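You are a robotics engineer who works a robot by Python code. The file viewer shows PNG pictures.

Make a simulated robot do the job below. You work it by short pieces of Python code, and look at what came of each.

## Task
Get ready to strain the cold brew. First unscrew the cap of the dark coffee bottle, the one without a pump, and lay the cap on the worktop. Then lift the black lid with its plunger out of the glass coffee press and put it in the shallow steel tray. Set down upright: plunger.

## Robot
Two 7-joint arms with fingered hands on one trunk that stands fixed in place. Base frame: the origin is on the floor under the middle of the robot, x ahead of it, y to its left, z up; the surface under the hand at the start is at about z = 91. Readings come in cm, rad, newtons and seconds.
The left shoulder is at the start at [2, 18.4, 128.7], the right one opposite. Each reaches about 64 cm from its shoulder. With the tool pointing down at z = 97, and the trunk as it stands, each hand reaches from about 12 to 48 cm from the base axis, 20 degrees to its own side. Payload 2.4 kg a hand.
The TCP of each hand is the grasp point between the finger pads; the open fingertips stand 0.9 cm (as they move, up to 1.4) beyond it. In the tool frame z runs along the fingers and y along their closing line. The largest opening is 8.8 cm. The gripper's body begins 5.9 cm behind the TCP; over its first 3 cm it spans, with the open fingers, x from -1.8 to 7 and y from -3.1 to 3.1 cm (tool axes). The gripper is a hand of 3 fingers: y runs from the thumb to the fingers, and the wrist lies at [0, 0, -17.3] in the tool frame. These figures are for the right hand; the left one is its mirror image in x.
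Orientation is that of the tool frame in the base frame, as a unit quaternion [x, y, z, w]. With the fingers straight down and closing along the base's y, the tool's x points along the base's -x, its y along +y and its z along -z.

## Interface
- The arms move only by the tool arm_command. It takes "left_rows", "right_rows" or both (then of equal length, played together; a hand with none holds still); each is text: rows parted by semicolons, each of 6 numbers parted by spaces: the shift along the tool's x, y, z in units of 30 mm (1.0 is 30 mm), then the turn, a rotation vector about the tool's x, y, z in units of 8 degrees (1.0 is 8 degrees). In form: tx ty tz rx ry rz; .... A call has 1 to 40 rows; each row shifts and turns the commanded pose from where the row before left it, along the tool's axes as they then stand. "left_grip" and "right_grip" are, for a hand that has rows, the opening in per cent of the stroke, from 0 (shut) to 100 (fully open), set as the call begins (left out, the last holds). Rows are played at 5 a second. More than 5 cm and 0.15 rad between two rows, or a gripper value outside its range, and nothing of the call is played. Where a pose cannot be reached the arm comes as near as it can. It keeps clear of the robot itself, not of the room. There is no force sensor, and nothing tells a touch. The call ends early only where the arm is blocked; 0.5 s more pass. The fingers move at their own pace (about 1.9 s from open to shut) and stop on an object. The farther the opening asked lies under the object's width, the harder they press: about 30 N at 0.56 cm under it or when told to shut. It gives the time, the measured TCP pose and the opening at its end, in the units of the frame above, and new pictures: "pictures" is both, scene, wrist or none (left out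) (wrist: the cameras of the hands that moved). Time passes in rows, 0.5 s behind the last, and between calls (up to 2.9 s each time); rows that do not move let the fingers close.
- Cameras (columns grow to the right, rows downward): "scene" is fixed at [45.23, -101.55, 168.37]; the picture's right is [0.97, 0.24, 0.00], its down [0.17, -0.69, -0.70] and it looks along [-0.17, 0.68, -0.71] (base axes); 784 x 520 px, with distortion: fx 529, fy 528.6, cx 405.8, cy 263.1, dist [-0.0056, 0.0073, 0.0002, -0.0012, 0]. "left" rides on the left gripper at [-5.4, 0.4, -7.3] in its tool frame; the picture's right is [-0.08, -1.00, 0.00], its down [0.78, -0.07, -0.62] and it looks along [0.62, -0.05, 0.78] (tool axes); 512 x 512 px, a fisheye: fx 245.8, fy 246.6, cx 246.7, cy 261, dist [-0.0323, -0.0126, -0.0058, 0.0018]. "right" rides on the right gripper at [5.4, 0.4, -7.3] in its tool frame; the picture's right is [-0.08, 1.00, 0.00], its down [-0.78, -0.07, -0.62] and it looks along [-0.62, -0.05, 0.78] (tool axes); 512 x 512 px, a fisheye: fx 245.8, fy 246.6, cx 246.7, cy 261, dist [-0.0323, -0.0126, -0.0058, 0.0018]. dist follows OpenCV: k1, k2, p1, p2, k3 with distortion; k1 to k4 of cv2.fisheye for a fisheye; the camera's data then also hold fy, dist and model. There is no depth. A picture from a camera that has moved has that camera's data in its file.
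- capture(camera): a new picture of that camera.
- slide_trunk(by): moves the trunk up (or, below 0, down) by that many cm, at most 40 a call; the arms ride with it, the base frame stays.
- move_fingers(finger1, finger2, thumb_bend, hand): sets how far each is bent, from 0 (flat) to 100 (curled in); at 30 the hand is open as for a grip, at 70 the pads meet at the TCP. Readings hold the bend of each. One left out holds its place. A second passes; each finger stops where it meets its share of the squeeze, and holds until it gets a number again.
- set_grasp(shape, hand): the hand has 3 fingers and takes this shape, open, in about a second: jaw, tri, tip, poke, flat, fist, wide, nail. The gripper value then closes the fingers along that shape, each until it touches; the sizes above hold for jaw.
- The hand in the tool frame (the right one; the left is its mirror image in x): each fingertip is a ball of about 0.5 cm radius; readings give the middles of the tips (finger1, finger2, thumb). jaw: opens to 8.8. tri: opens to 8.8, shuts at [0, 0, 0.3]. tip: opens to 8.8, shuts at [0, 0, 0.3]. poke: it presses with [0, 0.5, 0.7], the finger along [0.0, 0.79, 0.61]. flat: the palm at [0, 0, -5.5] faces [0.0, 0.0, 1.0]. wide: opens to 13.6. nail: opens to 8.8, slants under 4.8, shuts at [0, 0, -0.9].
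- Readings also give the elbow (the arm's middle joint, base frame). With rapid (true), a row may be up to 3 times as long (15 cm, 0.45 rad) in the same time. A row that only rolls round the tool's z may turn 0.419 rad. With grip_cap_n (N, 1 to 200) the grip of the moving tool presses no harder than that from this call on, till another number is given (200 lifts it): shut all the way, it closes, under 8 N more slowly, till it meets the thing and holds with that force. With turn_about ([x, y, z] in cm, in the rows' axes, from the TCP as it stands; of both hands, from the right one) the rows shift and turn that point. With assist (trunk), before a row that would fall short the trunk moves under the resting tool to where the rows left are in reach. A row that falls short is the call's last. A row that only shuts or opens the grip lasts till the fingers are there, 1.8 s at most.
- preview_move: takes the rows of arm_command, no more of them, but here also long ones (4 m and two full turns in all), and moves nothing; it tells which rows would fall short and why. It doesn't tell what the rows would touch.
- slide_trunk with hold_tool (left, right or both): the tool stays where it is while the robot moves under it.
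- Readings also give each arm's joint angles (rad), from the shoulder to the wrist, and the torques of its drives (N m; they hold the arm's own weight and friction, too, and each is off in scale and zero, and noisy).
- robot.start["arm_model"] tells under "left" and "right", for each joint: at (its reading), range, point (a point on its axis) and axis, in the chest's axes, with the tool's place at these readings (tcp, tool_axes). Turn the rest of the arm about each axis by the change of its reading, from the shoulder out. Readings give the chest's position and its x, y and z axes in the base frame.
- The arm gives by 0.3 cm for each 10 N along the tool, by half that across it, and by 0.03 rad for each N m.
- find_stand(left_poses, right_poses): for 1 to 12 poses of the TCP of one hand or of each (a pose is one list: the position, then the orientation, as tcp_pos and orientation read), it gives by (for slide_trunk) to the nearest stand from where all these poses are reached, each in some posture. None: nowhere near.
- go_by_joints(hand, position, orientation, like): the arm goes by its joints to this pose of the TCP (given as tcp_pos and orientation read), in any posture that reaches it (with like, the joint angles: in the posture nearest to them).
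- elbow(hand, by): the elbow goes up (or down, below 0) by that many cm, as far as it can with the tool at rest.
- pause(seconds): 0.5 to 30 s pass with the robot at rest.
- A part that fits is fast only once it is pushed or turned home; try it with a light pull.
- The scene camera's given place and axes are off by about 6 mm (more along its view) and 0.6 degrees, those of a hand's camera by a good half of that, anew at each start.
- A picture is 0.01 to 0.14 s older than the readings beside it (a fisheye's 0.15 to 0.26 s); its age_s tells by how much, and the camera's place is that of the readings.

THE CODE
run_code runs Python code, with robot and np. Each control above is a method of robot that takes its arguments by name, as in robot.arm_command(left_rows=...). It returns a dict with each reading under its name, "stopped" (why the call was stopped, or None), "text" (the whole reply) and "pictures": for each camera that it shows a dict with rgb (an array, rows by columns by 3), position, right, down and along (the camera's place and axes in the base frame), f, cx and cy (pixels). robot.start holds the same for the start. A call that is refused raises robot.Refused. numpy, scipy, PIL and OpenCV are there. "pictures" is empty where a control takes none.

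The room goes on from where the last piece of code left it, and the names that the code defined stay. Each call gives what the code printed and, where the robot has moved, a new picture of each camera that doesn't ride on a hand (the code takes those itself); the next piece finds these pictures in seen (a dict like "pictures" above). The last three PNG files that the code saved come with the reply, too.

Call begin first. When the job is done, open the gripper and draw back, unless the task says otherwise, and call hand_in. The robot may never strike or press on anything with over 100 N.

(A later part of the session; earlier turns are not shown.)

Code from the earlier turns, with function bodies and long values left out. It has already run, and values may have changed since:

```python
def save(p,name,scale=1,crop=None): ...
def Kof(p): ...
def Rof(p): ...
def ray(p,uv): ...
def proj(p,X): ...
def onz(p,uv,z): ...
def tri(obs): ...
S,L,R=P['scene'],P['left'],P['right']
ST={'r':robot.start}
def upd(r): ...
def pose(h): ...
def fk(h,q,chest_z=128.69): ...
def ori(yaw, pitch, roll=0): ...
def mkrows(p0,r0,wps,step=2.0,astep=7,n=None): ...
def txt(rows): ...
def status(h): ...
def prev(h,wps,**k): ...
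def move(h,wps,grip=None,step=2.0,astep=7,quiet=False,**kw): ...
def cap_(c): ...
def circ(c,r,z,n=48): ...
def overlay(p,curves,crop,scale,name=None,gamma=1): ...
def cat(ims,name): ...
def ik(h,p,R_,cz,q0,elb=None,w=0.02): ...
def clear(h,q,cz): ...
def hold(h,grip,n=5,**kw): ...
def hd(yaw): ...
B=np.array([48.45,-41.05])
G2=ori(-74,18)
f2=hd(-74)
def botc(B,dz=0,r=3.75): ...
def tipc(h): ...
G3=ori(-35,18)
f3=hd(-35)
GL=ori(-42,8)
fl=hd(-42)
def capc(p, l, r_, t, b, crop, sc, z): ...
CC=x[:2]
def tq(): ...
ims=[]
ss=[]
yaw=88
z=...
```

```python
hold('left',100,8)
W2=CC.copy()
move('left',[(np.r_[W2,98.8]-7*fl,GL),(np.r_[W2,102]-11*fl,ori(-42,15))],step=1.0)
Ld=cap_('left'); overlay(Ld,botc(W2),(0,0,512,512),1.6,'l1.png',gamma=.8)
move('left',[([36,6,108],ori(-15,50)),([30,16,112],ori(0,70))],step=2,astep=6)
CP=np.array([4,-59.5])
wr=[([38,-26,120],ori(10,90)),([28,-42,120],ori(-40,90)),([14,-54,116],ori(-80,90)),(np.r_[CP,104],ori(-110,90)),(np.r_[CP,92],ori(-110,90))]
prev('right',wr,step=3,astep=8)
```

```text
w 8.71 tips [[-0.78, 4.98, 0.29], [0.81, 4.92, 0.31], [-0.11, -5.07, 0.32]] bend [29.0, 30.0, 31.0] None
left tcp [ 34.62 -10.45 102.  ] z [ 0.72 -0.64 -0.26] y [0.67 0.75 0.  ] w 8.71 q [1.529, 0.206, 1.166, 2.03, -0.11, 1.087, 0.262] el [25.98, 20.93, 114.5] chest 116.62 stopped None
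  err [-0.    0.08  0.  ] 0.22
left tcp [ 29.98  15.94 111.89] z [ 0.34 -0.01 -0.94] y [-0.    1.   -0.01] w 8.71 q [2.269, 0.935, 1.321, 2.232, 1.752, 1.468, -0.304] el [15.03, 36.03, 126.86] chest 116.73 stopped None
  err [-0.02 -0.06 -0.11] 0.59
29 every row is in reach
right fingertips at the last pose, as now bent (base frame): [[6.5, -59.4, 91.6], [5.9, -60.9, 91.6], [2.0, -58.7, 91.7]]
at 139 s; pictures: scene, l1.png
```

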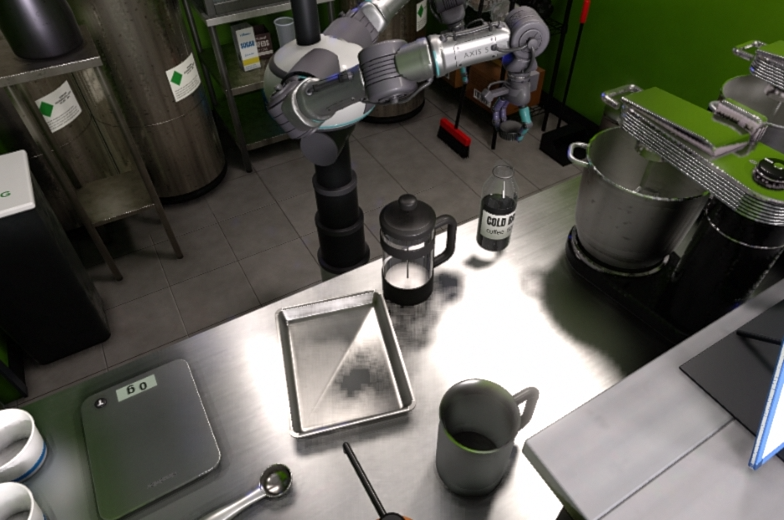

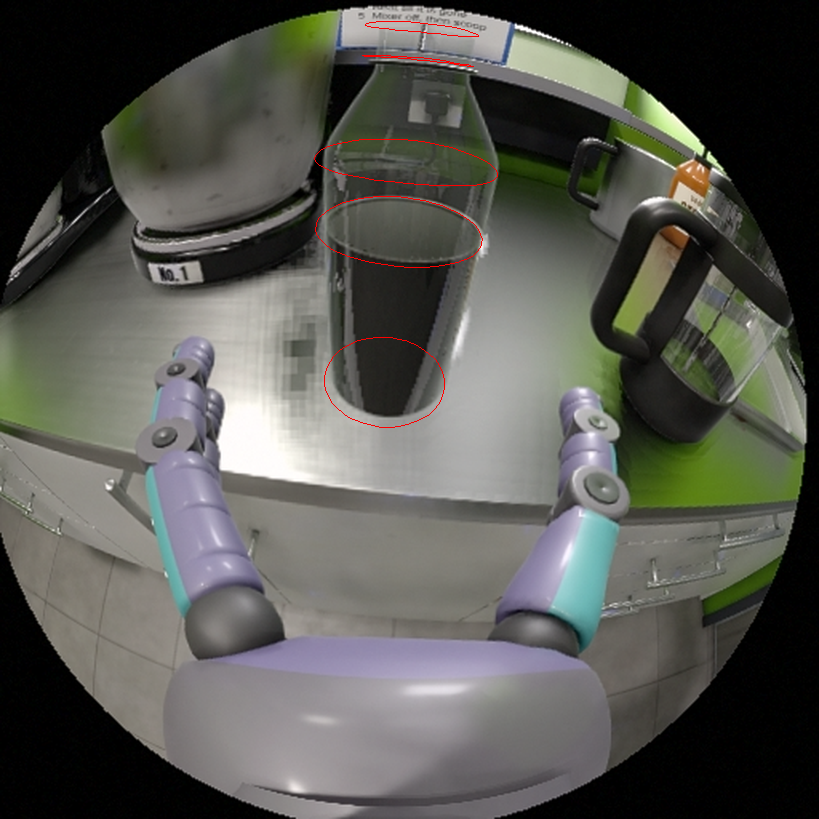

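```python
move('right',wr[:2],step=2,astep=7)
move('right',wr[2:3],step=2,astep=7)
move('right',[wr[3],(np.r_[CP,96],ori(-110,90))],step=2,astep=7)
Ra=cap_('right'); overlay(Ra,[circ(CP,2.1,91)],(0,0,512,512),1.6,'r1.png',gamma=.8)
print(*tq())
```

```text
right tcp [ 28.15 -41.97 119.98] z [ 0.01  0.   -1.  ] y [0.64 0.77 0.01] w 3.36 q [2.813, 1.075, 0.639, 1.215, -1.19, -1.958, -0.915] el [8.05, -38.86, 127.82] chest 116.57 stopped None
  err [ 0.15  0.03 -0.02] 0.32
right tcp [ 25.41 -44.34 119.3 ] z [-0.    0.01 -1.  ] y [0.74 0.67 0.  ] w 3.36 q [2.946, 1.183, 0.578, 1.262, -1.286, -2.019, -0.829] el [6.41, -39.98, 126.38] chest 116.57 stopped None
  err [11.41  9.66  3.3 ] 32.2
right tcp [ 25.18 -44.55 119.1 ] z [-0.  0. -1.] y [ 0.75  0.66 -0.  ] w 3.36 q [2.95, 1.189, 0.572, 1.264, -1.29, -2.018, -0.824] el [5.93, -40.07, 126.39] chest 116.57 stopped None
  err [21.18 14.95 23.1 ] 61.59
[2.98, -5.84, 2.41, -0.44, 0.02, 0.07, 0.08] [3.81, -1.78, 1.68, -1.01, -0.17, 0.06, 0.04]
at 144 s; pictures: scene, r1.png
```

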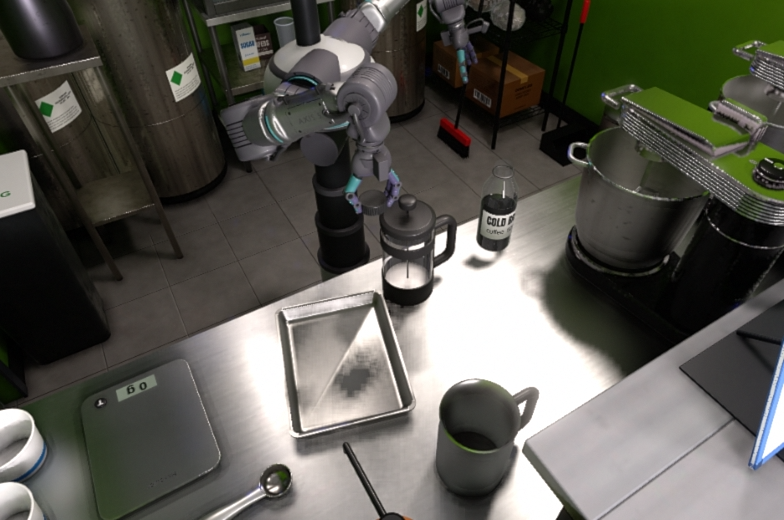

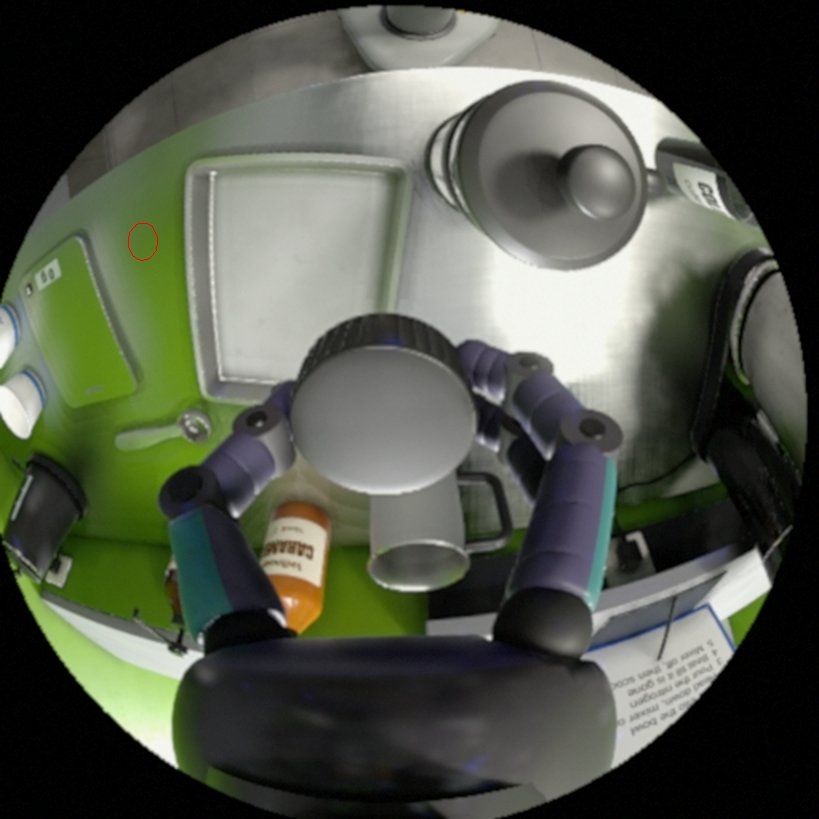

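```python
Rp1=Ra
_move=move
def move(h,wps,tol=1.0,**k):
    r=_move(h,wps,**k); p,R_=pose(h)
    if np.linalg.norm(p-np.array(wps[-1][0]))>tol or np.degrees((R_.inv()*wps[-1][1]).magnitude())>4:
        print(r['text']); raise RuntimeError('fell short')
    return r
r=upd(robot.slide_trunk(by=7,hold_tool='right')); status('right')
wr=[([14,-54,114],ori(-80,90)),(np.r_[CP,104],ori(-110,90)),(np.r_[CP,96],ori(-110,90))]
prev('right',wr+[(np.r_[CP,92],ori(-110,90))],step=2,astep=7)
```

```text
right tcp [ 25.23 -44.55 119.09] z [-0.  0. -1.] y [ 0.75  0.66 -0.  ] w 3.36 q [2.95, 1.429, 0.567, 1.494, -1.449, -1.955, -0.726] el [4.86, -41.95, 127.77] chest 123.84 stopped None
22 right hand would fall short: row 1, 2, 3, 4, 5, 6, 7, 8, 9 (row 1: joint 1, 6 at its end (1 is at the shoulder); short by 0.7 cm and 0.017 rad; another posture of the arm reaches the last pose; with assist the robot looks for a place from which the rows are in reach)
right fingertips at the last pose, as now bent (base frame): [[6.5, -59.5, 91.6], [6.0, -61.0, 91.6], [2.2, -58.8, 91.7]]
at 146 s; pictures: scene
```

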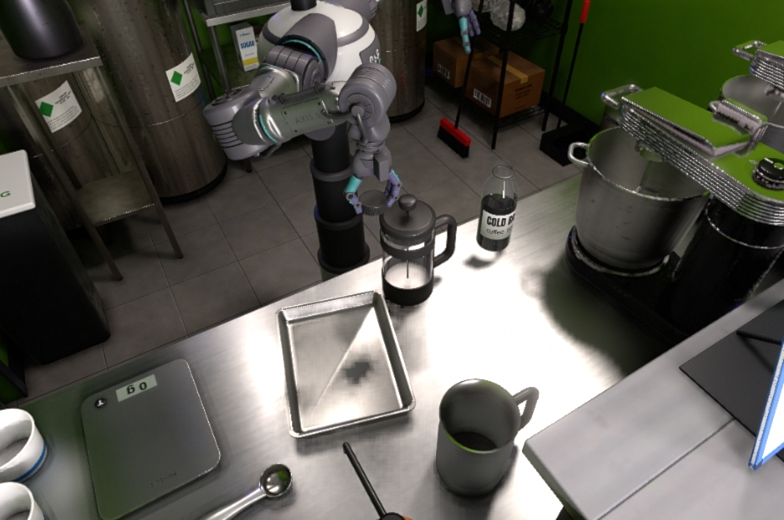

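```python
r=upd(robot.elbow(hand='right',by=15)); print(r['text'][:200]); status('right')
prev('right',wr+[(np.r_[CP,92],ori(-110,90))],step=2,astep=7)
```

```text
time_s: 146.1
left_tcp_pos: [30.08, 16.06, 119.04]
left_orientation: [-0.002, 0.985, -0.003, 0.175]
left_gripper_width: 8.71
left_shape: jaw
left_bend: [30.0, 30.0, 31.0]
left_fingertips: [[-0.8, 4.97
right tcp [ 25.23 -44.56 119.12] z [-0.  0. -1.] y [ 0.75  0.66 -0.  ] w 3.36 q [2.95, 1.429, 0.567, 1.494, -1.449, -1.955, -0.728] el [5.61, -42.18, 128.24] chest 123.84 stopped None
22 right hand would fall short: row 1, 2, 3, 4, 5, 6, 7, 8, 9 (row 1: joint 1, 6 at its end (1 is at the shoulder); short by 0.7 cm and 0.017 rad; another posture of the arm reaches the last pose; with assist the robot looks for a place from which the rows are in reach)
right fingertips at the last pose, as now bent (base frame): [[6.5, -59.5, 91.6], [6.0, -61.0, 91.6], [2.2, -58.8, 91.7]]
at 146 s; pictures: scene
```

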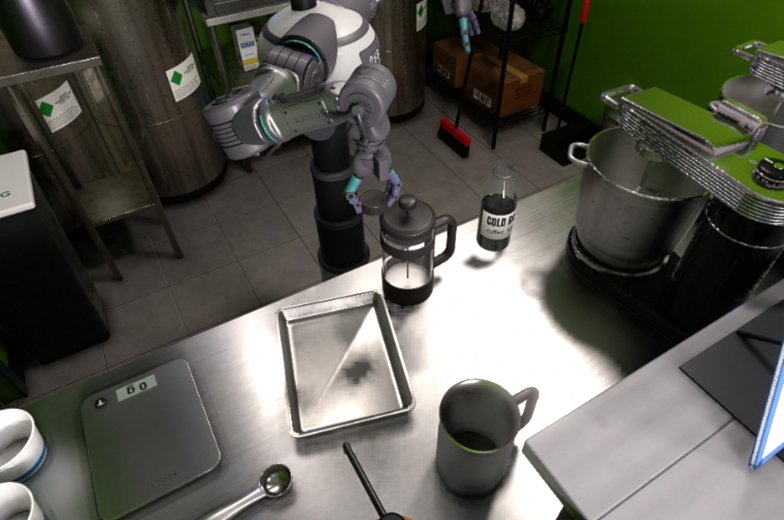

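```python
q0=np.array(ST['r']['right_joint angles']); cz=ST['r']['chest position'][2]
pt=np.array([10,-56,118.])
for seed,yw in [(np.array([2.2,0.7,-1.0,1.1,0.9,-1.5,-0.5]),-50),(np.array([2.2,0.7,-1.0,1.1,0.9,-1.5,-0.5]),-100)]:
    q1,e=ik('right',pt,ori(yw,90),cz,seed,elb=np.array([12,-34,138]));print(q1,e)
    for s in np.linspace(0,1,7):
        t,M,pts=fk('right',q0+(q1-q0)*s,cz); print('  ',t,M[:,2],pts[3],pts[5])
```

```text
[ 2.52  0.6  -1.57  1.29  0.64 -1.32 -2.46] 0.001870943113089682
   [ 25.39 -44.6  119.33] [-0.  0. -1.] [  5.07 -42.04 128.13] [ 25.46 -44.64 136.63]
   [ 23.19 -41.53 113.99] [-0.29  0.2  -0.93] [  6.31 -41.39 130.09] [ 28.26 -45.   130.16]
   [ 19.67 -40.11 110.68] [-0.45  0.41 -0.8 ] [  7.5  -40.57 131.87] [ 27.41 -47.14 124.46]
   [ 16.54 -40.65 109.18] [-0.41  0.57 -0.71] [  8.64 -39.53 133.61] [ 23.7  -50.5  121.47]
   [ 14.16 -43.67 109.19] [-0.25  0.6  -0.76] [  9.81 -38.19 135.36] [ 18.55 -53.99 122.36]
   [ 12.03 -49.23 111.53] [-0.09  0.4  -0.91] [ 11.1  -36.45 137.13] [ 13.53 -56.24 127.28]
   [ 10. -56. 118.] [ 0.  0. -1.] [ 12.55 -34.19 138.8 ] [ 10.   -56.01 135.3 ]
[ 2.52  0.6  -1.57  1.29  0.64 -1.32 -1.59] 0.001870787747075825
   [ 25.39 -44.6  119.33] [-0.  0. -1.] [  5.07 -42.04 128.13] [ 25.46 -44.64 136.63]
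   [ 23.19 -41.53 113.98] [-0.29  0.2  -0.93] [  6.31 -41.39 130.09] [ 28.26 -45.   130.15]
   [ 19.66 -40.11 110.67] [-0.45  0.41 -0.8 ] [  7.5  -40.57 131.87] [ 27.41 -47.14 124.45]
   [ 16.54 -40.64 109.18] [-0.41  0.57 -0.71] [  8.64 -39.53 133.61] [ 23.7  -50.5  121.46]
   [ 14.16 -43.66 109.18] [-0.25  0.6  -0.76] [  9.81 -38.19 135.36] [ 18.54 -53.99 122.36]
   [ 12.03 -49.23 111.53] [-0.09  0.41 -0.91] [ 11.1  -36.44 137.13] [ 13.52 -56.24 127.27]
   [ 10. -56. 118.] [ 0.  0. -1.] [ 12.56 -34.19 138.79] [  9.99 -56.   135.3 ]
at 146 s; pictures: none, as the robot has not moved
```

```python
r=upd(robot.slide_trunk(by=15)); status('right')
cz=ST['r']['chest position'][2]
pt=np.array([10,-56,118.+cz-123.84])
r=upd(robot.go_by_joints(hand='right',position=list(pt),orientation=list(ori(-110,90).as_quat()),like=[2.52,0.6,-1.57,1.29,0.64,-1.32,-1.42])); status('right')
r=upd(robot.slide_trunk(by=-20)); status('right')
wr=[(np.r_[CP,104],ori(-110,90)),(np.r_[CP,95],ori(-110,90))]
prev('right',wr+[(np.r_[CP,92],ori(-110,90))],step=2,astep=7)
```

```text
right tcp [ 25.52 -44.59 133.95] z [-0.  0. -1.] y [ 0.75  0.66 -0.  ] w 3.36 q [2.936, 1.435, 0.586, 1.494, -1.454, -1.96, -0.728] el [4.89, -41.65, 142.65] chest 138.6 stopped None
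Traceback (most recent call last):
  File "code42", line 5, in <module>
    r=upd(robot.go_by_joints(hand='right',position=list(pt),orientation=list(ori(-110,90).as_quat()),like=[2.52,0.6,-1.57,1.29,0.64,-1.32,-1.42])); status('right')
          ~~~~~~~~~~~~~~~~~~^^^^^^^^^^^^^^^^^^^^^^^^^^^^^^^^^^^^^^^^^^^^^^^^^^^^^^^^^^^^^^^^^^^^^^^^^^^^^^^^^^^^^^^^^^^^^^^^^^^^^^^^^^^^^^^^^^^^^
Refused: it found no way there; nothing moved
at 148 s; pictures: scene
```

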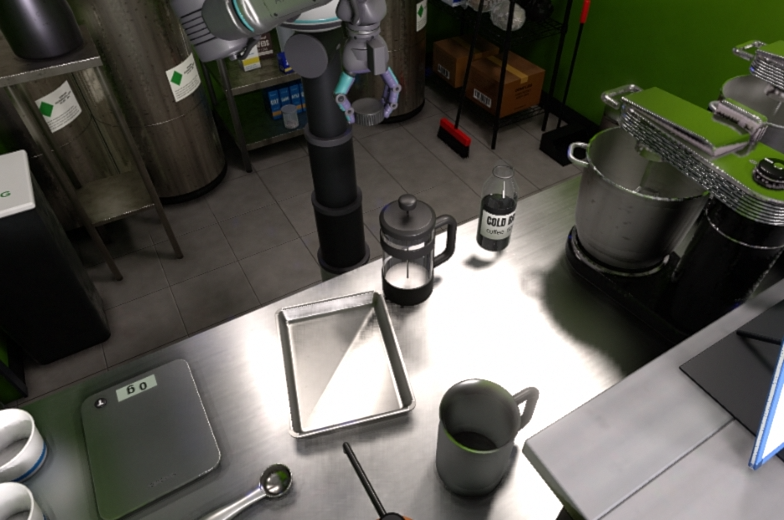

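```python
q0=np.array(ST['r']['right_joint angles'])
pt=np.array([8,-57,120.])
q1,e=ik('right',pt,ori(-110,90),cz,np.array([2.52,0.6,-1.57,1.29,0.64,-1.32,-1.42]),elb=np.array([14,-36,148]));print(q1,e)
ts=[]
for s in np.linspace(0,1,7):
    t,M,pts=fk('right',q0+(q1-q0)*s,cz); print('  ',t,M[:,2],pts[3],pts[5]); ts.append(t)
```

```text
[ 2.24  0.82 -1.37  1.37  0.9  -1.04 -1.61] 0.006353045712654761
   [ 25.36 -44.62 134.03] [-0.  0. -1.] [  5.08 -42.06 142.75] [ 25.43 -44.69 151.33]
   [ 23.76 -40.16 127.42] [-0.27  0.28 -0.92] [  6.37 -41.65 143.79] [ 28.37 -44.94 143.39]
   [ 20.75 -37.26 122.82] [-0.38  0.54 -0.75] [  7.65 -41.17 144.59] [ 27.38 -46.53 135.83]
   [ 18.14 -36.91 119.52] [-0.29  0.71 -0.64] [  8.93 -40.61 145.29] [ 23.24 -49.2  130.58]
   [ 15.71 -40.17 116.83] [-0.1   0.71 -0.7 ] [ 10.28 -39.92 145.96] [ 17.44 -52.37 128.97]
   [ 12.29 -47.35 116.03] [ 0.03  0.46 -0.89] [ 11.79 -39.03 146.61] [ 11.79 -55.26 131.4 ]
   [  8. -57. 120.] [-0. -0. -1.] [ 13.56 -37.85 147.16] [  8.   -56.99 137.3 ]
at 148 s; pictures: none, as the robot has not moved
```

```python
r=upd(robot.go_by_joints(hand='right',position=list(pt),orientation=list(ori(-110,90).as_quat()),like=list(q1))); status('right')
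r=upd(robot.slide_trunk(by=-17)); status('right')
wr=[(np.r_[CP,98],ori(-110,90)),(np.r_[CP,94],ori(-110,90))]
prev('right',wr+[(np.r_[CP,91.8],ori(-110,90))],step=2,astep=7)
move('right',wr,step=1.2)
Ra=cap_('right'); overlay(Ra,[circ(CP,2.1,91)],(0,0,512,512),1.6,'r1.png',gamma=.8)
print(*tq())
```

```text
Traceback (most recent call last):
  File "code44", line 2, in <module>
    r=upd(robot.go_by_joints(hand='right',position=list(pt),orientation=list(ori(-110,90).as_quat()),like=list(q1))); status('right')
          ~~~~~~~~~~~~~~~~~~^^^^^^^^^^^^^^^^^^^^^^^^^^^^^^^^^^^^^^^^^^^^^^^^^^^^^^^^^^^^^^^^^^^^^^^^^^^^^^^^^^^^^^^
Refused: it found no way there; nothing moved
at 148 s; pictures: scene
```

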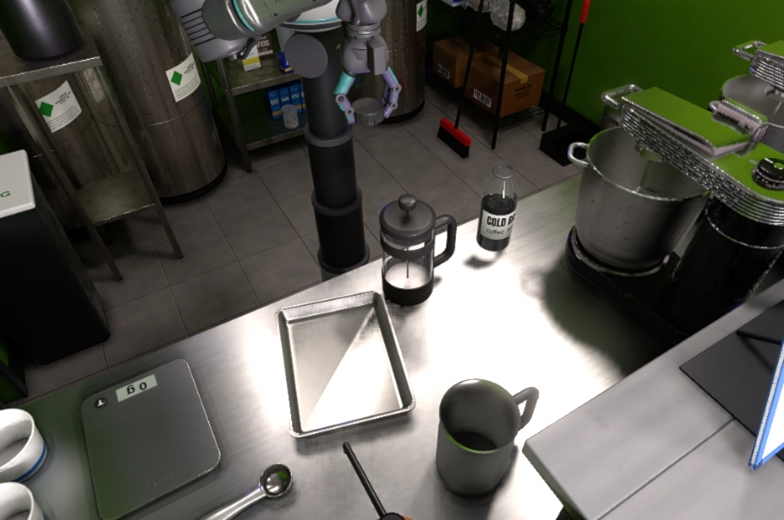

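```python
for wps in [
  [([28,-50,122],ori(-60,90)),([16,-58,118],ori(-80,90)),(np.r_[CP,116],ori(-110,90))],
  [([22,-50,118],ori(-60,90)),([14,-55,110],ori(-80,90)),(np.r_[CP,106],ori(-110,90))],
  [([33,-44,128],ori(-50,90)),([31,-49,124],ori(-70,90)),([19,-58,122],ori(-90,90)),([4,-61,120],ori(-120,90))],
  ]:
    prev('right',wps,step=2,astep=7)
```

```text
22 every row is in reach
right fingertips at the last pose, as now bent (base frame): [[6.2, -59.4, 115.8], [5.6, -60.9, 115.8], [1.8, -58.7, 115.8]]
22 every row is in reach
right fingertips at the last pose, as now bent (base frame): [[6.2, -59.5, 105.8], [5.6, -61.0, 105.8], [1.9, -58.8, 105.9]]
25 every row is in reach
right fingertips at the last pose, as now bent (base frame): [[6.1, -61.3, 119.8], [5.3, -62.7, 119.8], [2.0, -59.9, 119.9]]
at 148 s; pictures: scene
```

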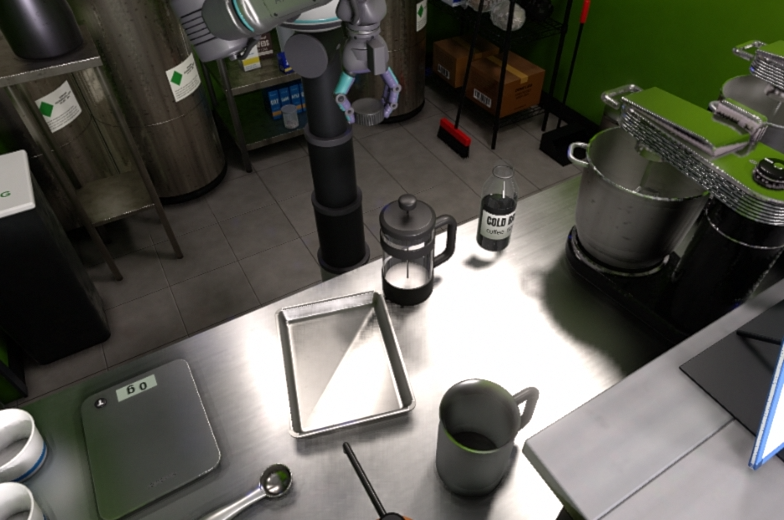

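```python
move('right',[([28,-50,122],ori(-60,90)),([16,-58,118],ori(-80,90)),(np.r_[CP,116],ori(-110,90))],step=2,astep=7)
r=upd(robot.slide_trunk(by=-17)); status('right')
wr=[(np.r_[CP,94],ori(-110,90))]
prev('right',wr+[(np.r_[CP,91.8],ori(-110,90))],step=2,astep=7)
```

```text
right tcp [  4.04 -59.47 116.04] z [ 0. -0. -1.] y [ 0.94 -0.34  0.  ] w 3.31 q [2.339, 2.164, 1.323, 1.152, -2.119, -1.759, -0.663] el [-5.65, -39.69, 130.55] chest 138.77 stopped None
  err [0.04 0.03 0.04] 0.23
right tcp [  4.14 -59.59  99.01] z [ 0. -0. -1.] y [ 0.94 -0.34  0.  ] w 3.31 q [2.354, 2.164, 1.326, 1.148, -2.135, -1.768, -0.67] el [-5.6, -39.83, 113.31] chest 121.77 stopped None
5 every row is in reach
right fingertips at the last pose, as now bent (base frame): [[6.1, -59.4, 91.5], [5.5, -60.9, 91.5], [1.8, -58.7, 91.6]]
at 156 s; pictures: scene
```

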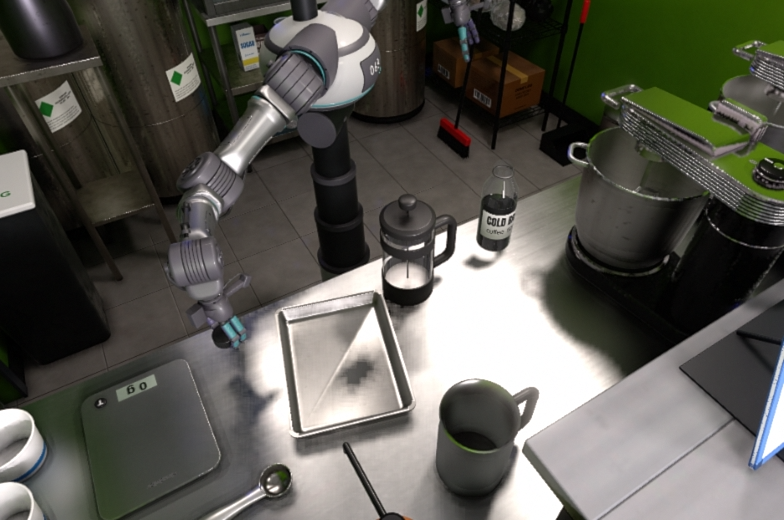

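```python
Gc=ori(-110,90)
move('right',[(np.r_[CP,93.0],Gc)],step=1.0)
print(tq()[0]); t0=np.array(tq()[0])
for z in np.arange(92.6,91.3,-0.2):
    move('right',[(np.r_[CP,z],Gc)],step=0.3,quiet=True); t=np.array(tq()[0]); print(round(z,2),pose('right')[0],t-t0)
    if np.abs(t-t0)[:3].max()>1.2: break
Ra=cap_('right'); overlay(Ra,[],(0,0,512,512),1.6,'r1.png',gamma=.8)
save(cap_('scene'),'s.png',8,(190,290,300,400))
```

```text
right tcp [  3.92 -59.56  93.06] z [ 0. -0. -1.] y [ 0.94 -0.34  0.  ] w 3.32 q [2.47, 2.21, 1.129, 1.025, -2.161, -1.583, -0.723] el [-4.84, -39.12, 111.49] chest 121.82 stopped None
  err [-0.08 -0.06  0.06] 0.23
[-0.9, -6.02, 2.04, 0.82, 0.09, 0.06, 0.01]
92.6 [  4.07 -59.4   92.55] [-0.13  0.49  0.1   0.42 -0.06  0.    0.07]
92.4 [  4.07 -59.39  92.42] [-0.75  0.6   0.09  0.31 -0.07 -0.14  0.07]
92.2 [  3.89 -59.65  92.07] [ 0.11 -0.18 -0.07 -0.05 -0.04 -0.01  0.01]
92.0 [  4.06 -59.58  92.1 ] [-0.58  0.6   0.35  0.29 -0.02 -0.05  0.01]
91.8 [  3.95 -59.27  91.82] [ 0.13  0.87 -0.46 -0.45 -0.02 -0.03  0.07]
91.6 [  4.11 -59.48  91.77] [ 0.39  1.77 -1.15 -0.98 -0.2   0.52  0.07]
at 162 s; pictures: scene, r1.png, s.png
```

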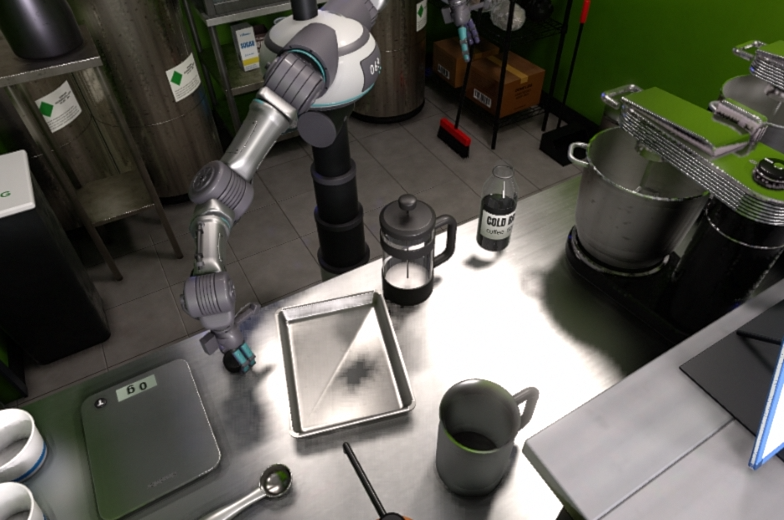

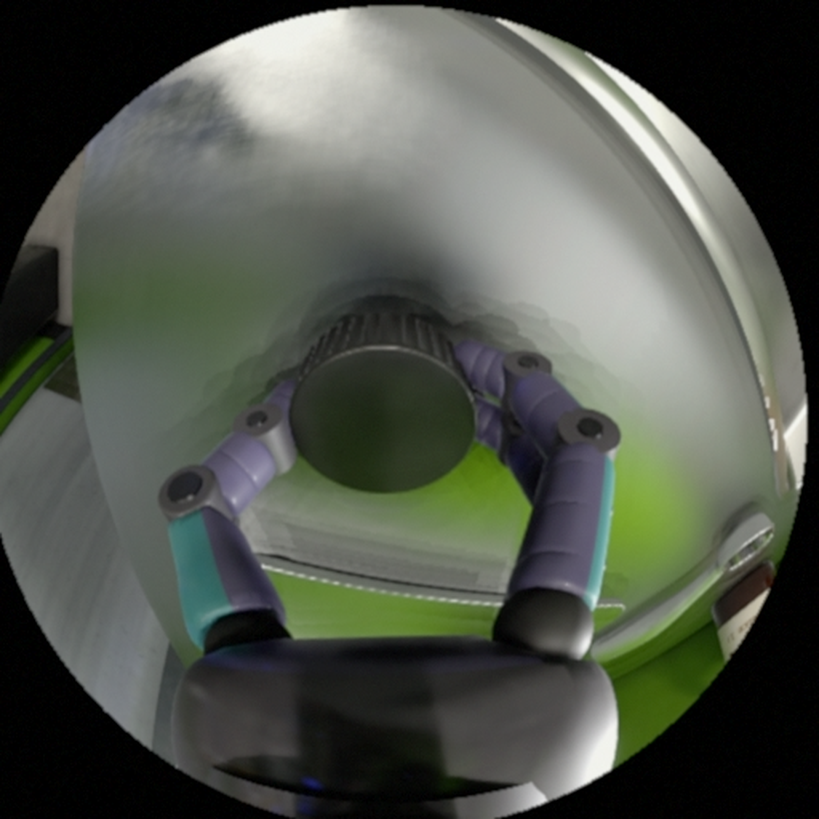

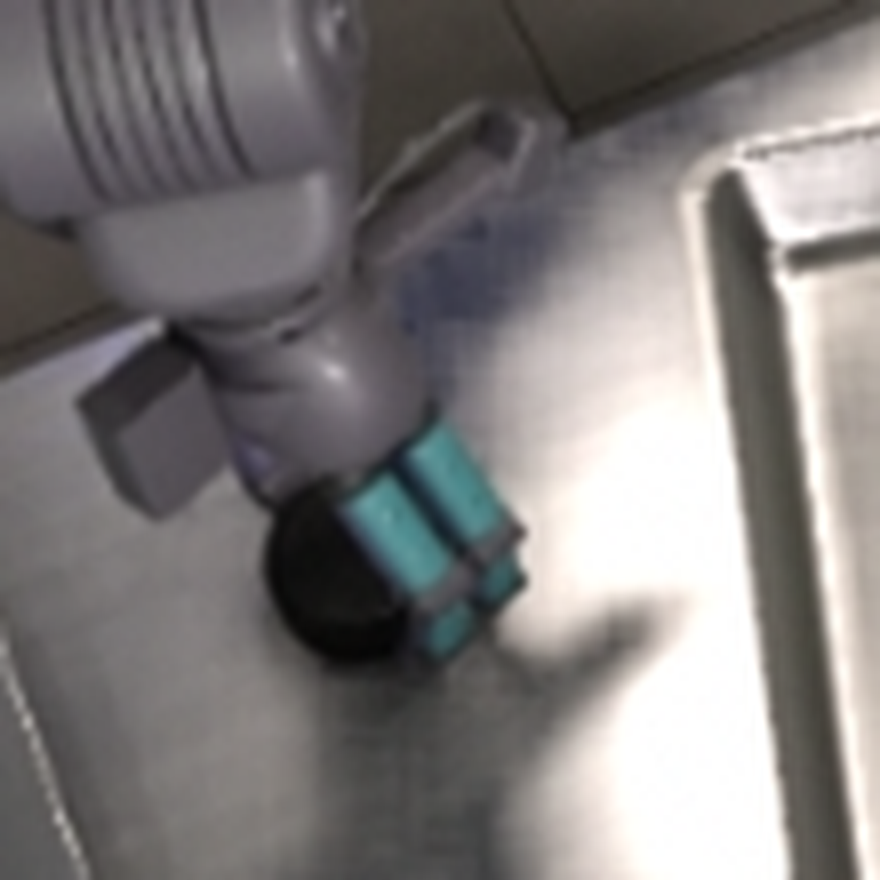

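```python
move('right',[(np.r_[CP,91.9],Gc)],quiet=True)
hold('right',70,6)
move('right',[(np.r_[CP,95],Gc)],step=0.6)
move('right',[(np.r_[CP,101],Gc)],step=1.5,grip=100)
Ra=cap_('right'); overlay(Ra,[],(0,0,512,512),1.6,'r1.png',gamma=.8)
r=upd(robot.slide_trunk(by=17)); status('right')
wb=[([16,-58,120],ori(-80,90)),([30,-49,123],ori(-50,90)),([41,-33,123],ori(-30,85)),([42,-20,123],ori(-20,65))]
prev('right',wb+[([38.5,-15.5,122],ori(-35,25))],step=2.5,astep=7)
```

```text
w 4.4 tips [[0.82, 2.84, 0.34], [-0.8, 2.74, 0.25], [0.03, -2.78, 0.22]] bend [50.0, 49.0, 50.0] None
right tcp [  4.09 -59.49  94.76] z [-0.01  0.   -1.  ] y [ 0.94 -0.34 -0.01] w 6.28 q [2.405, 2.185, 1.171, 1.068, -2.119, -1.628, -0.688] el [-5.14, -39.38, 112.39] chest 121.78 stopped None
  err [ 0.09  0.01 -0.24] 0.34
right tcp [  3.92 -59.59 101.06] z [ 0. -0. -1.] y [ 0.94 -0.34  0.  ] w 8.8 q [2.232, 2.143, 1.4, 1.175, -2.051, -1.785, -0.642] el [-6.23, -39.71, 114.89] chest 121.71 stopped None
  err [-0.08 -0.09  0.06] 0.23
right tcp [  3.84 -59.47 117.9 ] z [ 0. -0. -1.] y [ 0.94 -0.34  0.  ] w 8.8 q [2.218, 2.142, 1.398, 1.175, -2.037, -1.778, -0.637] el [-6.32, -40.09, 131.39] chest 138.63 stopped None
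33 every row is in reach
right fingertips at the last pose, as now bent (base frame): [[41.2, -11.3, 121.3], [41.8, -11.7, 122.8], [35.8, -19.7, 122.0]]
at 171 s; pictures: scene, r1.png
```

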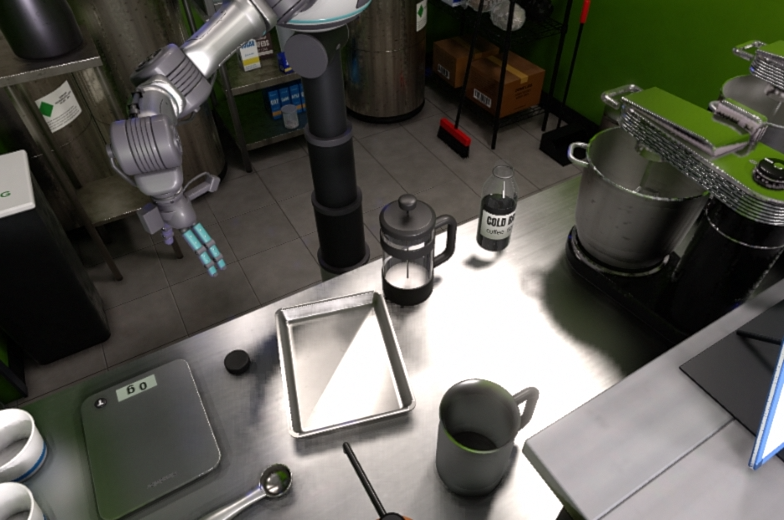

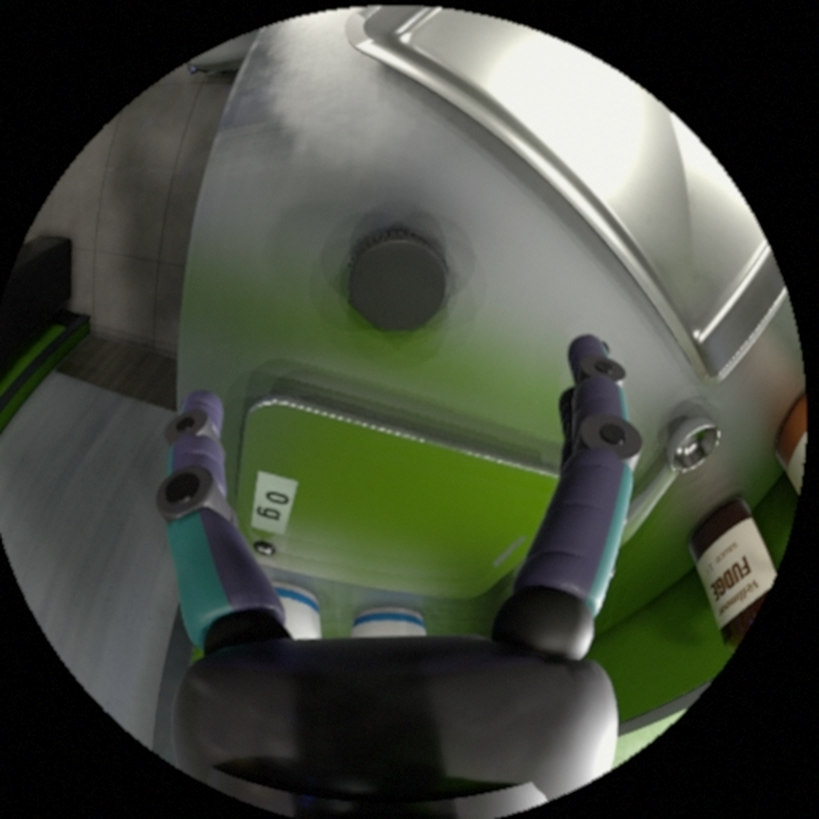

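```python
move('right',wb[:2],step=2.5); Rp2=cap_('right')
move('right',wb[2:],step=2.5)
move('right',[([38.5,-15.5,123],ori(-35,25))],step=2.5)
```

```text
right tcp [ 30.17 -48.89 123.12] z [ 0.  0. -1.] y [0.76 0.65 0.  ] w 8.8 q [2.107, 1.344, 0.934, 1.148, -1.417, -1.515, -0.939] el [9.08, -41.32, 141.32] chest 138.9 stopped None
  err [0.17 0.11 0.12] 0.33
right tcp [ 41.73 -20.   123.06] z [ 0.39 -0.15 -0.91] y [ 0.34  0.94 -0.  ] w 8.8 q [2.059, 0.698, 0.901, 1.791, -1.728, -1.086, -0.112] el [19.97, -32.14, 146.49] chest 138.55 stopped None
  err [-0.27  0.    0.06] 0.31
right tcp [ 38.68 -15.54 123.15] z [ 0.74 -0.52 -0.42] y [0.57 0.82 0.  ] w 8.8 q [1.932, 0.269, 0.796, 2.079, -2.332, -1.717, 0.97] el [24.79, -22.99, 145.24] chest 138.57 stopped None
  err [ 0.18 -0.04  0.15] 0.25
at 179 s; pictures: scene
```

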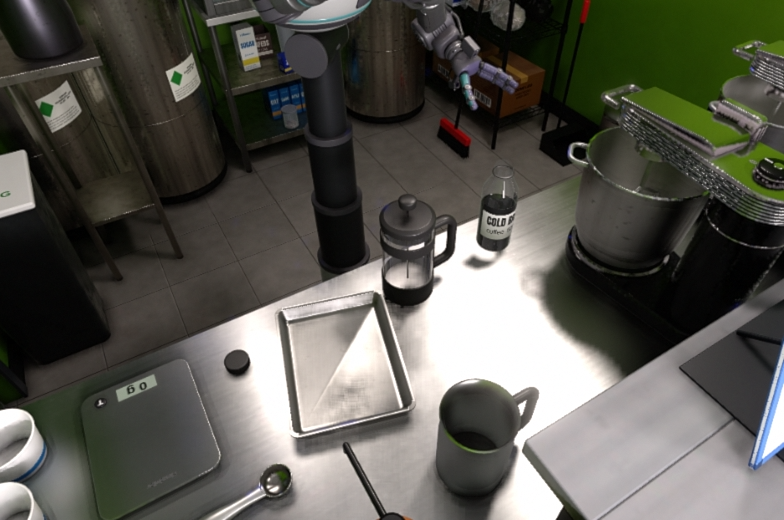

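```python
pre=np.r_[W2,0]-6.5*f3
cz=ST['r']['chest position'][2]
try:
    r=upd(robot.go_by_joints(hand='right',position=[pre[0],pre[1],101.2+cz-116.6],orientation=list(G3.as_quat()),like=[2.164,-0.18,0.449,2.091,-2.1,-1.445,1.346]))
except robot.Refused as e: print('refused',e)
status('right'); status('left')
```

```text
right tcp [ 37.52 -14.09 123.25] z [ 0.78 -0.55 -0.31] y [0.58 0.82 0.  ] w 8.8 q [2.145, -0.197, 0.489, 2.08, -2.063, -1.485, 1.349] el [22.85, -12.42, 149.35] chest 138.61 stopped None
left tcp [ 30.    15.92 133.94] z [ 0.34 -0.01 -0.94] y [-0.    1.   -0.01] w 8.71 q [2.255, 0.937, 1.342, 2.229, 1.752, 1.482, -0.305] el [14.8, 36.32, 148.38] chest 138.61 stopped None
at 180 s; pictures: scene
```

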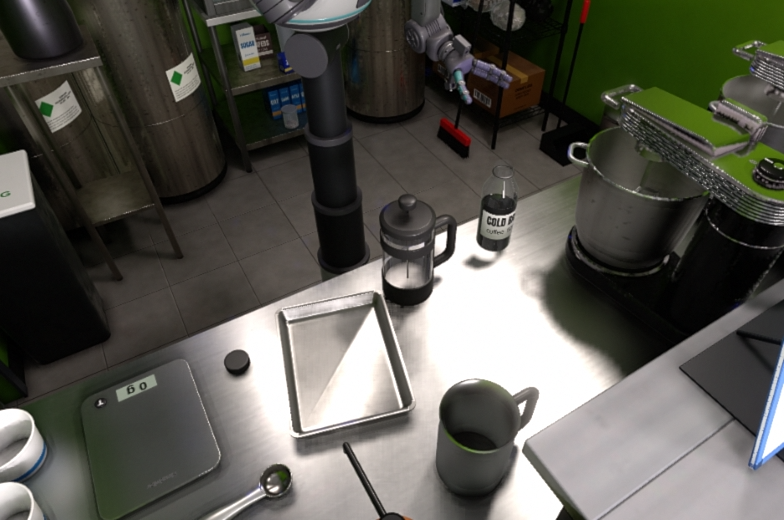

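```python
r=upd(robot.slide_trunk(by=-22)); status('right')
Rb=cap_('right'); overlay(Rb,botc(W2)+tipc('right'),(0,0,512,512),2,'r1.png',gamma=.6)
z=102.6
back=[([47.5,-30,z],ori(-60,18)),([48.5,-36,z],ori(-68,18)),(np.r_[B,z]+.6*f2,G2)]
prev('right',[(np.r_[W2,100.6]+.6*f3,G3),(np.r_[W2,z]+.6*f3,G3)]+back+[(np.r_[B,100.6]+.6*f2,G2),(np.r_[B,101.5]-6*f2,G2)])
```

```text
right tcp [ 37.49 -14.06 101.17] z [ 0.78 -0.55 -0.31] y [0.58 0.82 0.  ] w 8.8 q [2.142, -0.208, 0.482, 2.075, -2.059, -1.478, 1.354] el [22.8, -12.28, 127.29] chest 116.9 stopped None
24 every row is in reach
right fingertips at the last pose, as now bent (base frame): [[51.7, -34.0, 100.6], [51.8, -34.4, 102.1], [42.1, -37.0, 101.4]]
at 184 s; pictures: scene, r1.png
```

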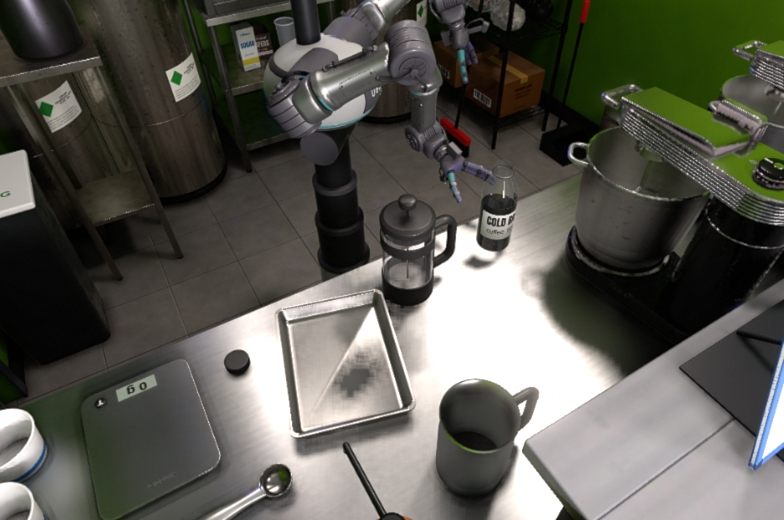

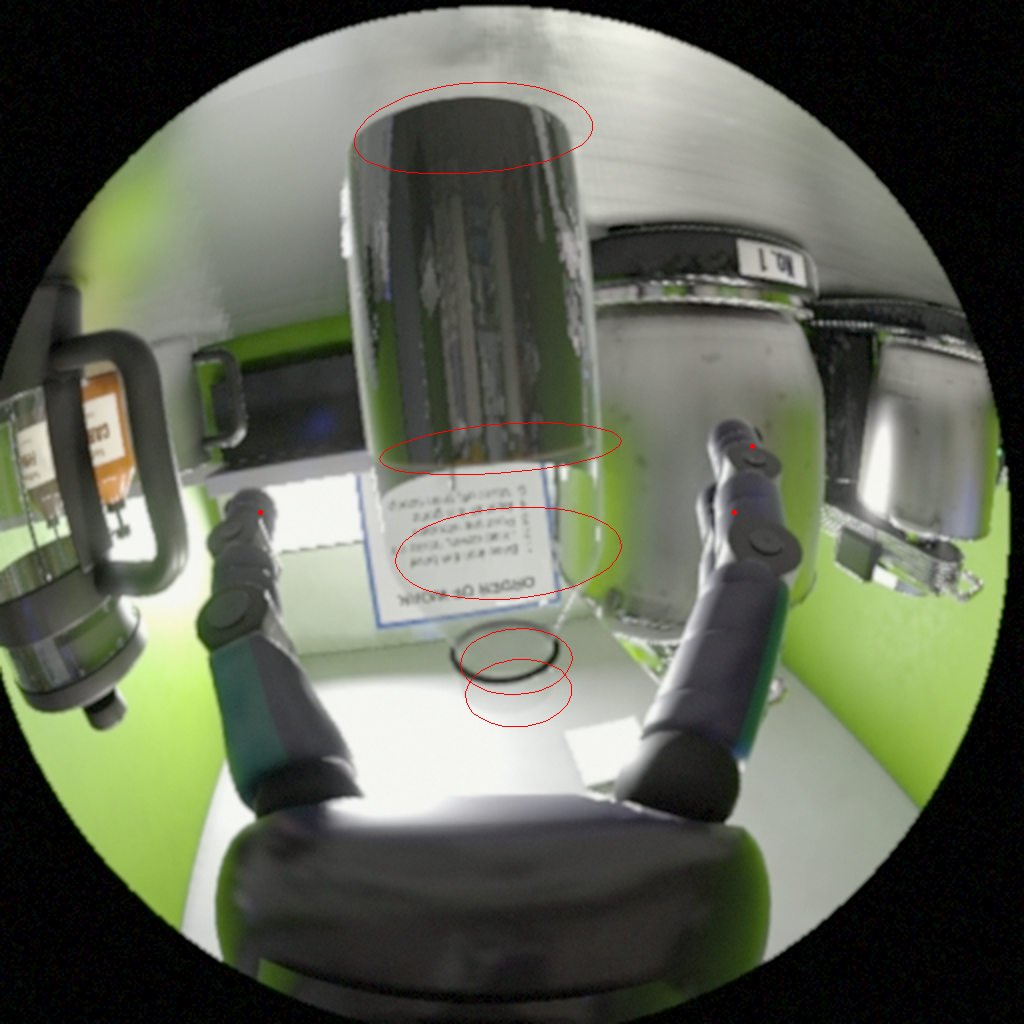

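```python
y3=G3.as_matrix()[:,1]
GW2=np.r_[W2,100.55]+.85*f3-0.25*y3
move('right',[(GW2,G3)],step=0.7)
hold('right',0,12)
Rb=cap_('right'); print(tq()[0])
move('right',[(GW2+[0,0,2],G3)],step=0.3)
upd(robot.pause(seconds=0.5)); Rc=cap_('right'); print(tq()[0],ST['r']['right_gripper_width'])
upd(robot.pause(seconds=1.5)); Rd=cap_('right'); print(tq()[0],ST['r']['right_gripper_width'],ST['r']['right_fingertips'])
cat([overlay(x,[],(90,200,420,430),1.8,gamma=.7) for x in (Rb,Rc,Rd)],'r1.png')
save(cap_('scene'),'s.png',6,(430,110,570,280))
```

```text
right tcp [ 43.44 -18.7  100.57] z [ 0.78 -0.54 -0.31] y [0.57 0.82 0.  ] w 8.8 q [2.091, -0.099, 0.302, 1.887, -2.227, -1.281, 1.257] el [23.77, -15.23, 126.72] chest 116.89 stopped None
  err [ 0.09 -0.12  0.02] 0.26
w 5.66 tips [[0.85, 3.57, 0.36], [-0.83, 3.39, 0.26], [0.1, -3.5, 0.19]] bend [42.0, 45.0, 46.0] None
[5.62, 0.6, 0.97, -0.78, 0.06, 0.03, 0.01]
right tcp [ 43.44 -18.59 102.34] z [ 0.78 -0.55 -0.31] y [ 0.58  0.82 -0.  ] w 5.59 q [2.161, -0.094, 0.318, 1.913, -2.192, -1.265, 1.222] el [23.09, -15.58, 127.83] chest 116.89 stopped None
  err [ 0.09 -0.01 -0.21] 0.18
[7.78, 0.79, 0.53, -2.08, -0.26, -0.84, 0.07] 5.59
[7.94, 0.93, 0.69, -2.09, -0.27, -0.86, 0.05] 5.59 [[0.85, 3.57, 0.36], [-0.83, 3.39, 0.26], [0.1, -3.5, 0.19]]
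at 194 s; pictures: scene, r1.png, s.png
```

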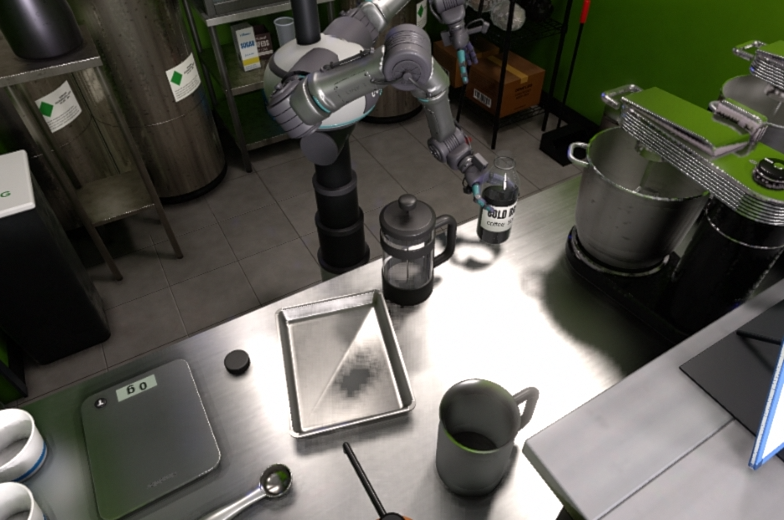

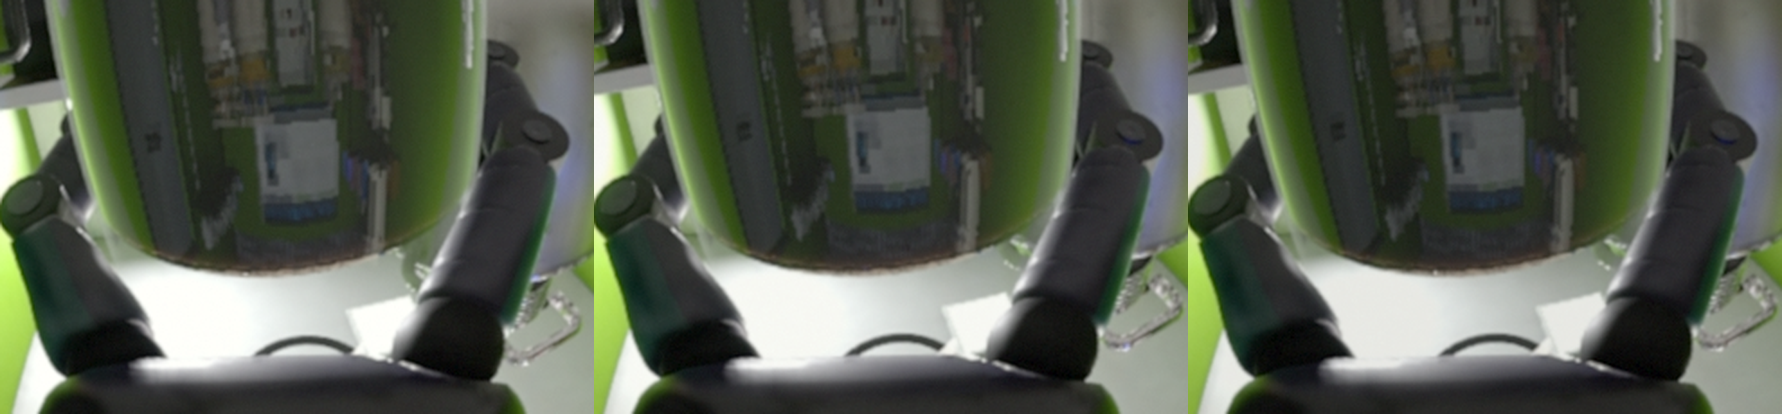

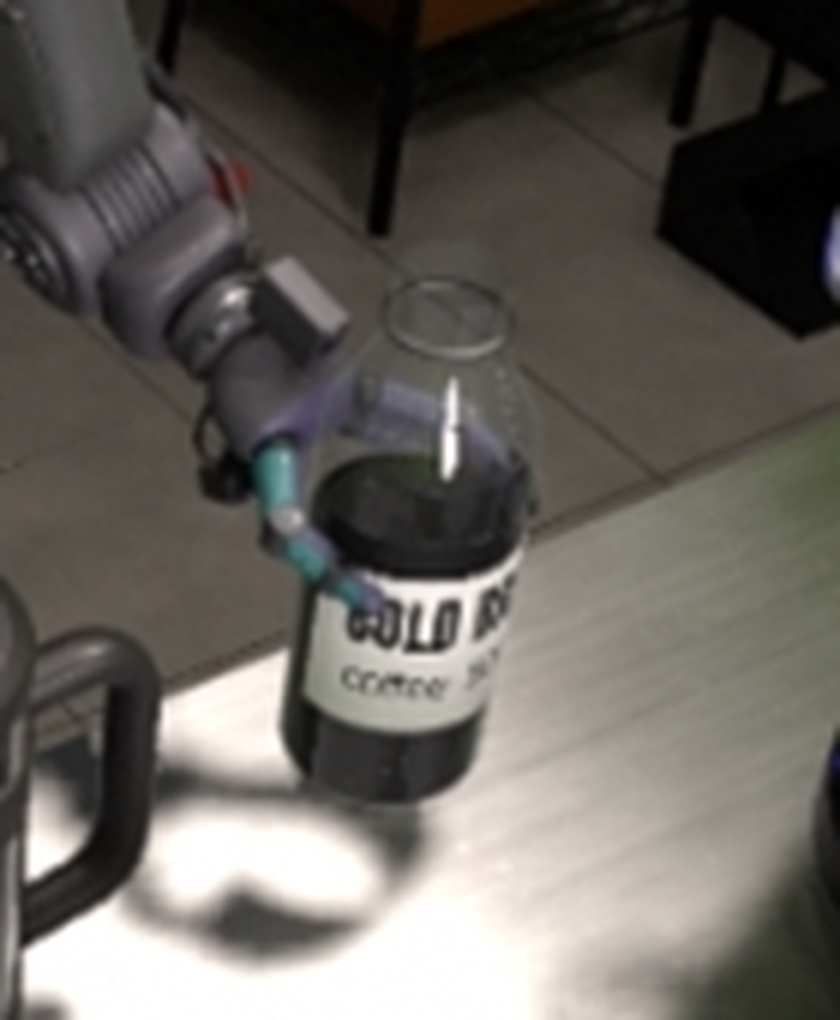

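```python
move('right',back[:1],step=0.7,astep=2)
print(clear('right',np.array(ST['r']['right_joint angles']),ST['r']['chest position'][2]))
move('right',[back[1],(np.r_[B,102.6]+.7*f2,G2)],step=0.6,astep=2)
print(clear('right',np.array(ST['r']['right_joint angles']),ST['r']['chest position'][2]))
t0=tq()[0]; print(t0)
for z in (101.1,100.7,100.5,100.35,100.2):
    move('right',[(np.r_[B,z]+.7*f2,G2)],step=0.3,quiet=True); print(pose('right')[0],tq()[0])
    if tq()[0][5]>-0.15: break
cat([overlay(x,[],(470,220,560,370),6) for x in (S,cap_('scene'))],'s.png')
```

```text
right tcp [ 47.46 -30.04 102.7 ] z [ 0.47 -0.82 -0.31] y [ 0.87  0.5  -0.01] w 5.58 q [2.011, 0.065, 0.194, 1.422, -1.899, -1.197, 0.902] el [24.51, -19.33, 124.42] chest 116.64 stopped None
  err [-0.04 -0.04  0.1 ] 0.32
9.199906667191922
right tcp [ 48.54 -41.63 102.7 ] z [ 0.27 -0.91 -0.31] y [0.96 0.28 0.  ] w 5.6 q [1.813, 0.257, 0.143, 0.929, -1.778, -1.117, 0.609] el [25.11, -24.04, 119.48] chest 116.64 stopped None
  err [-0.1   0.09  0.1 ] 0.22
6.577715661301042
[10.04, -0.89, 0.1, -3.02, -0.65, -0.51, 0.06]
[ 48.67 -41.68 100.9 ] [9.74, -0.84, 0.06, -3.51, -0.62, -0.5, 0.07]
[ 48.62 -41.7  100.75] [9.45, -0.94, -0.13, -3.24, -0.69, -0.48, 0.1]
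[ 48.77 -41.63 100.54] [9.11, -0.52, -0.03, -3.13, -0.51, -0.41, 0.07]
[ 48.5  -41.79 100.52] [6.18, 0.99, 0.6, -1.6, 0.27, 0.02, -0.02]
at 206 s; pictures: scene, s.png
```

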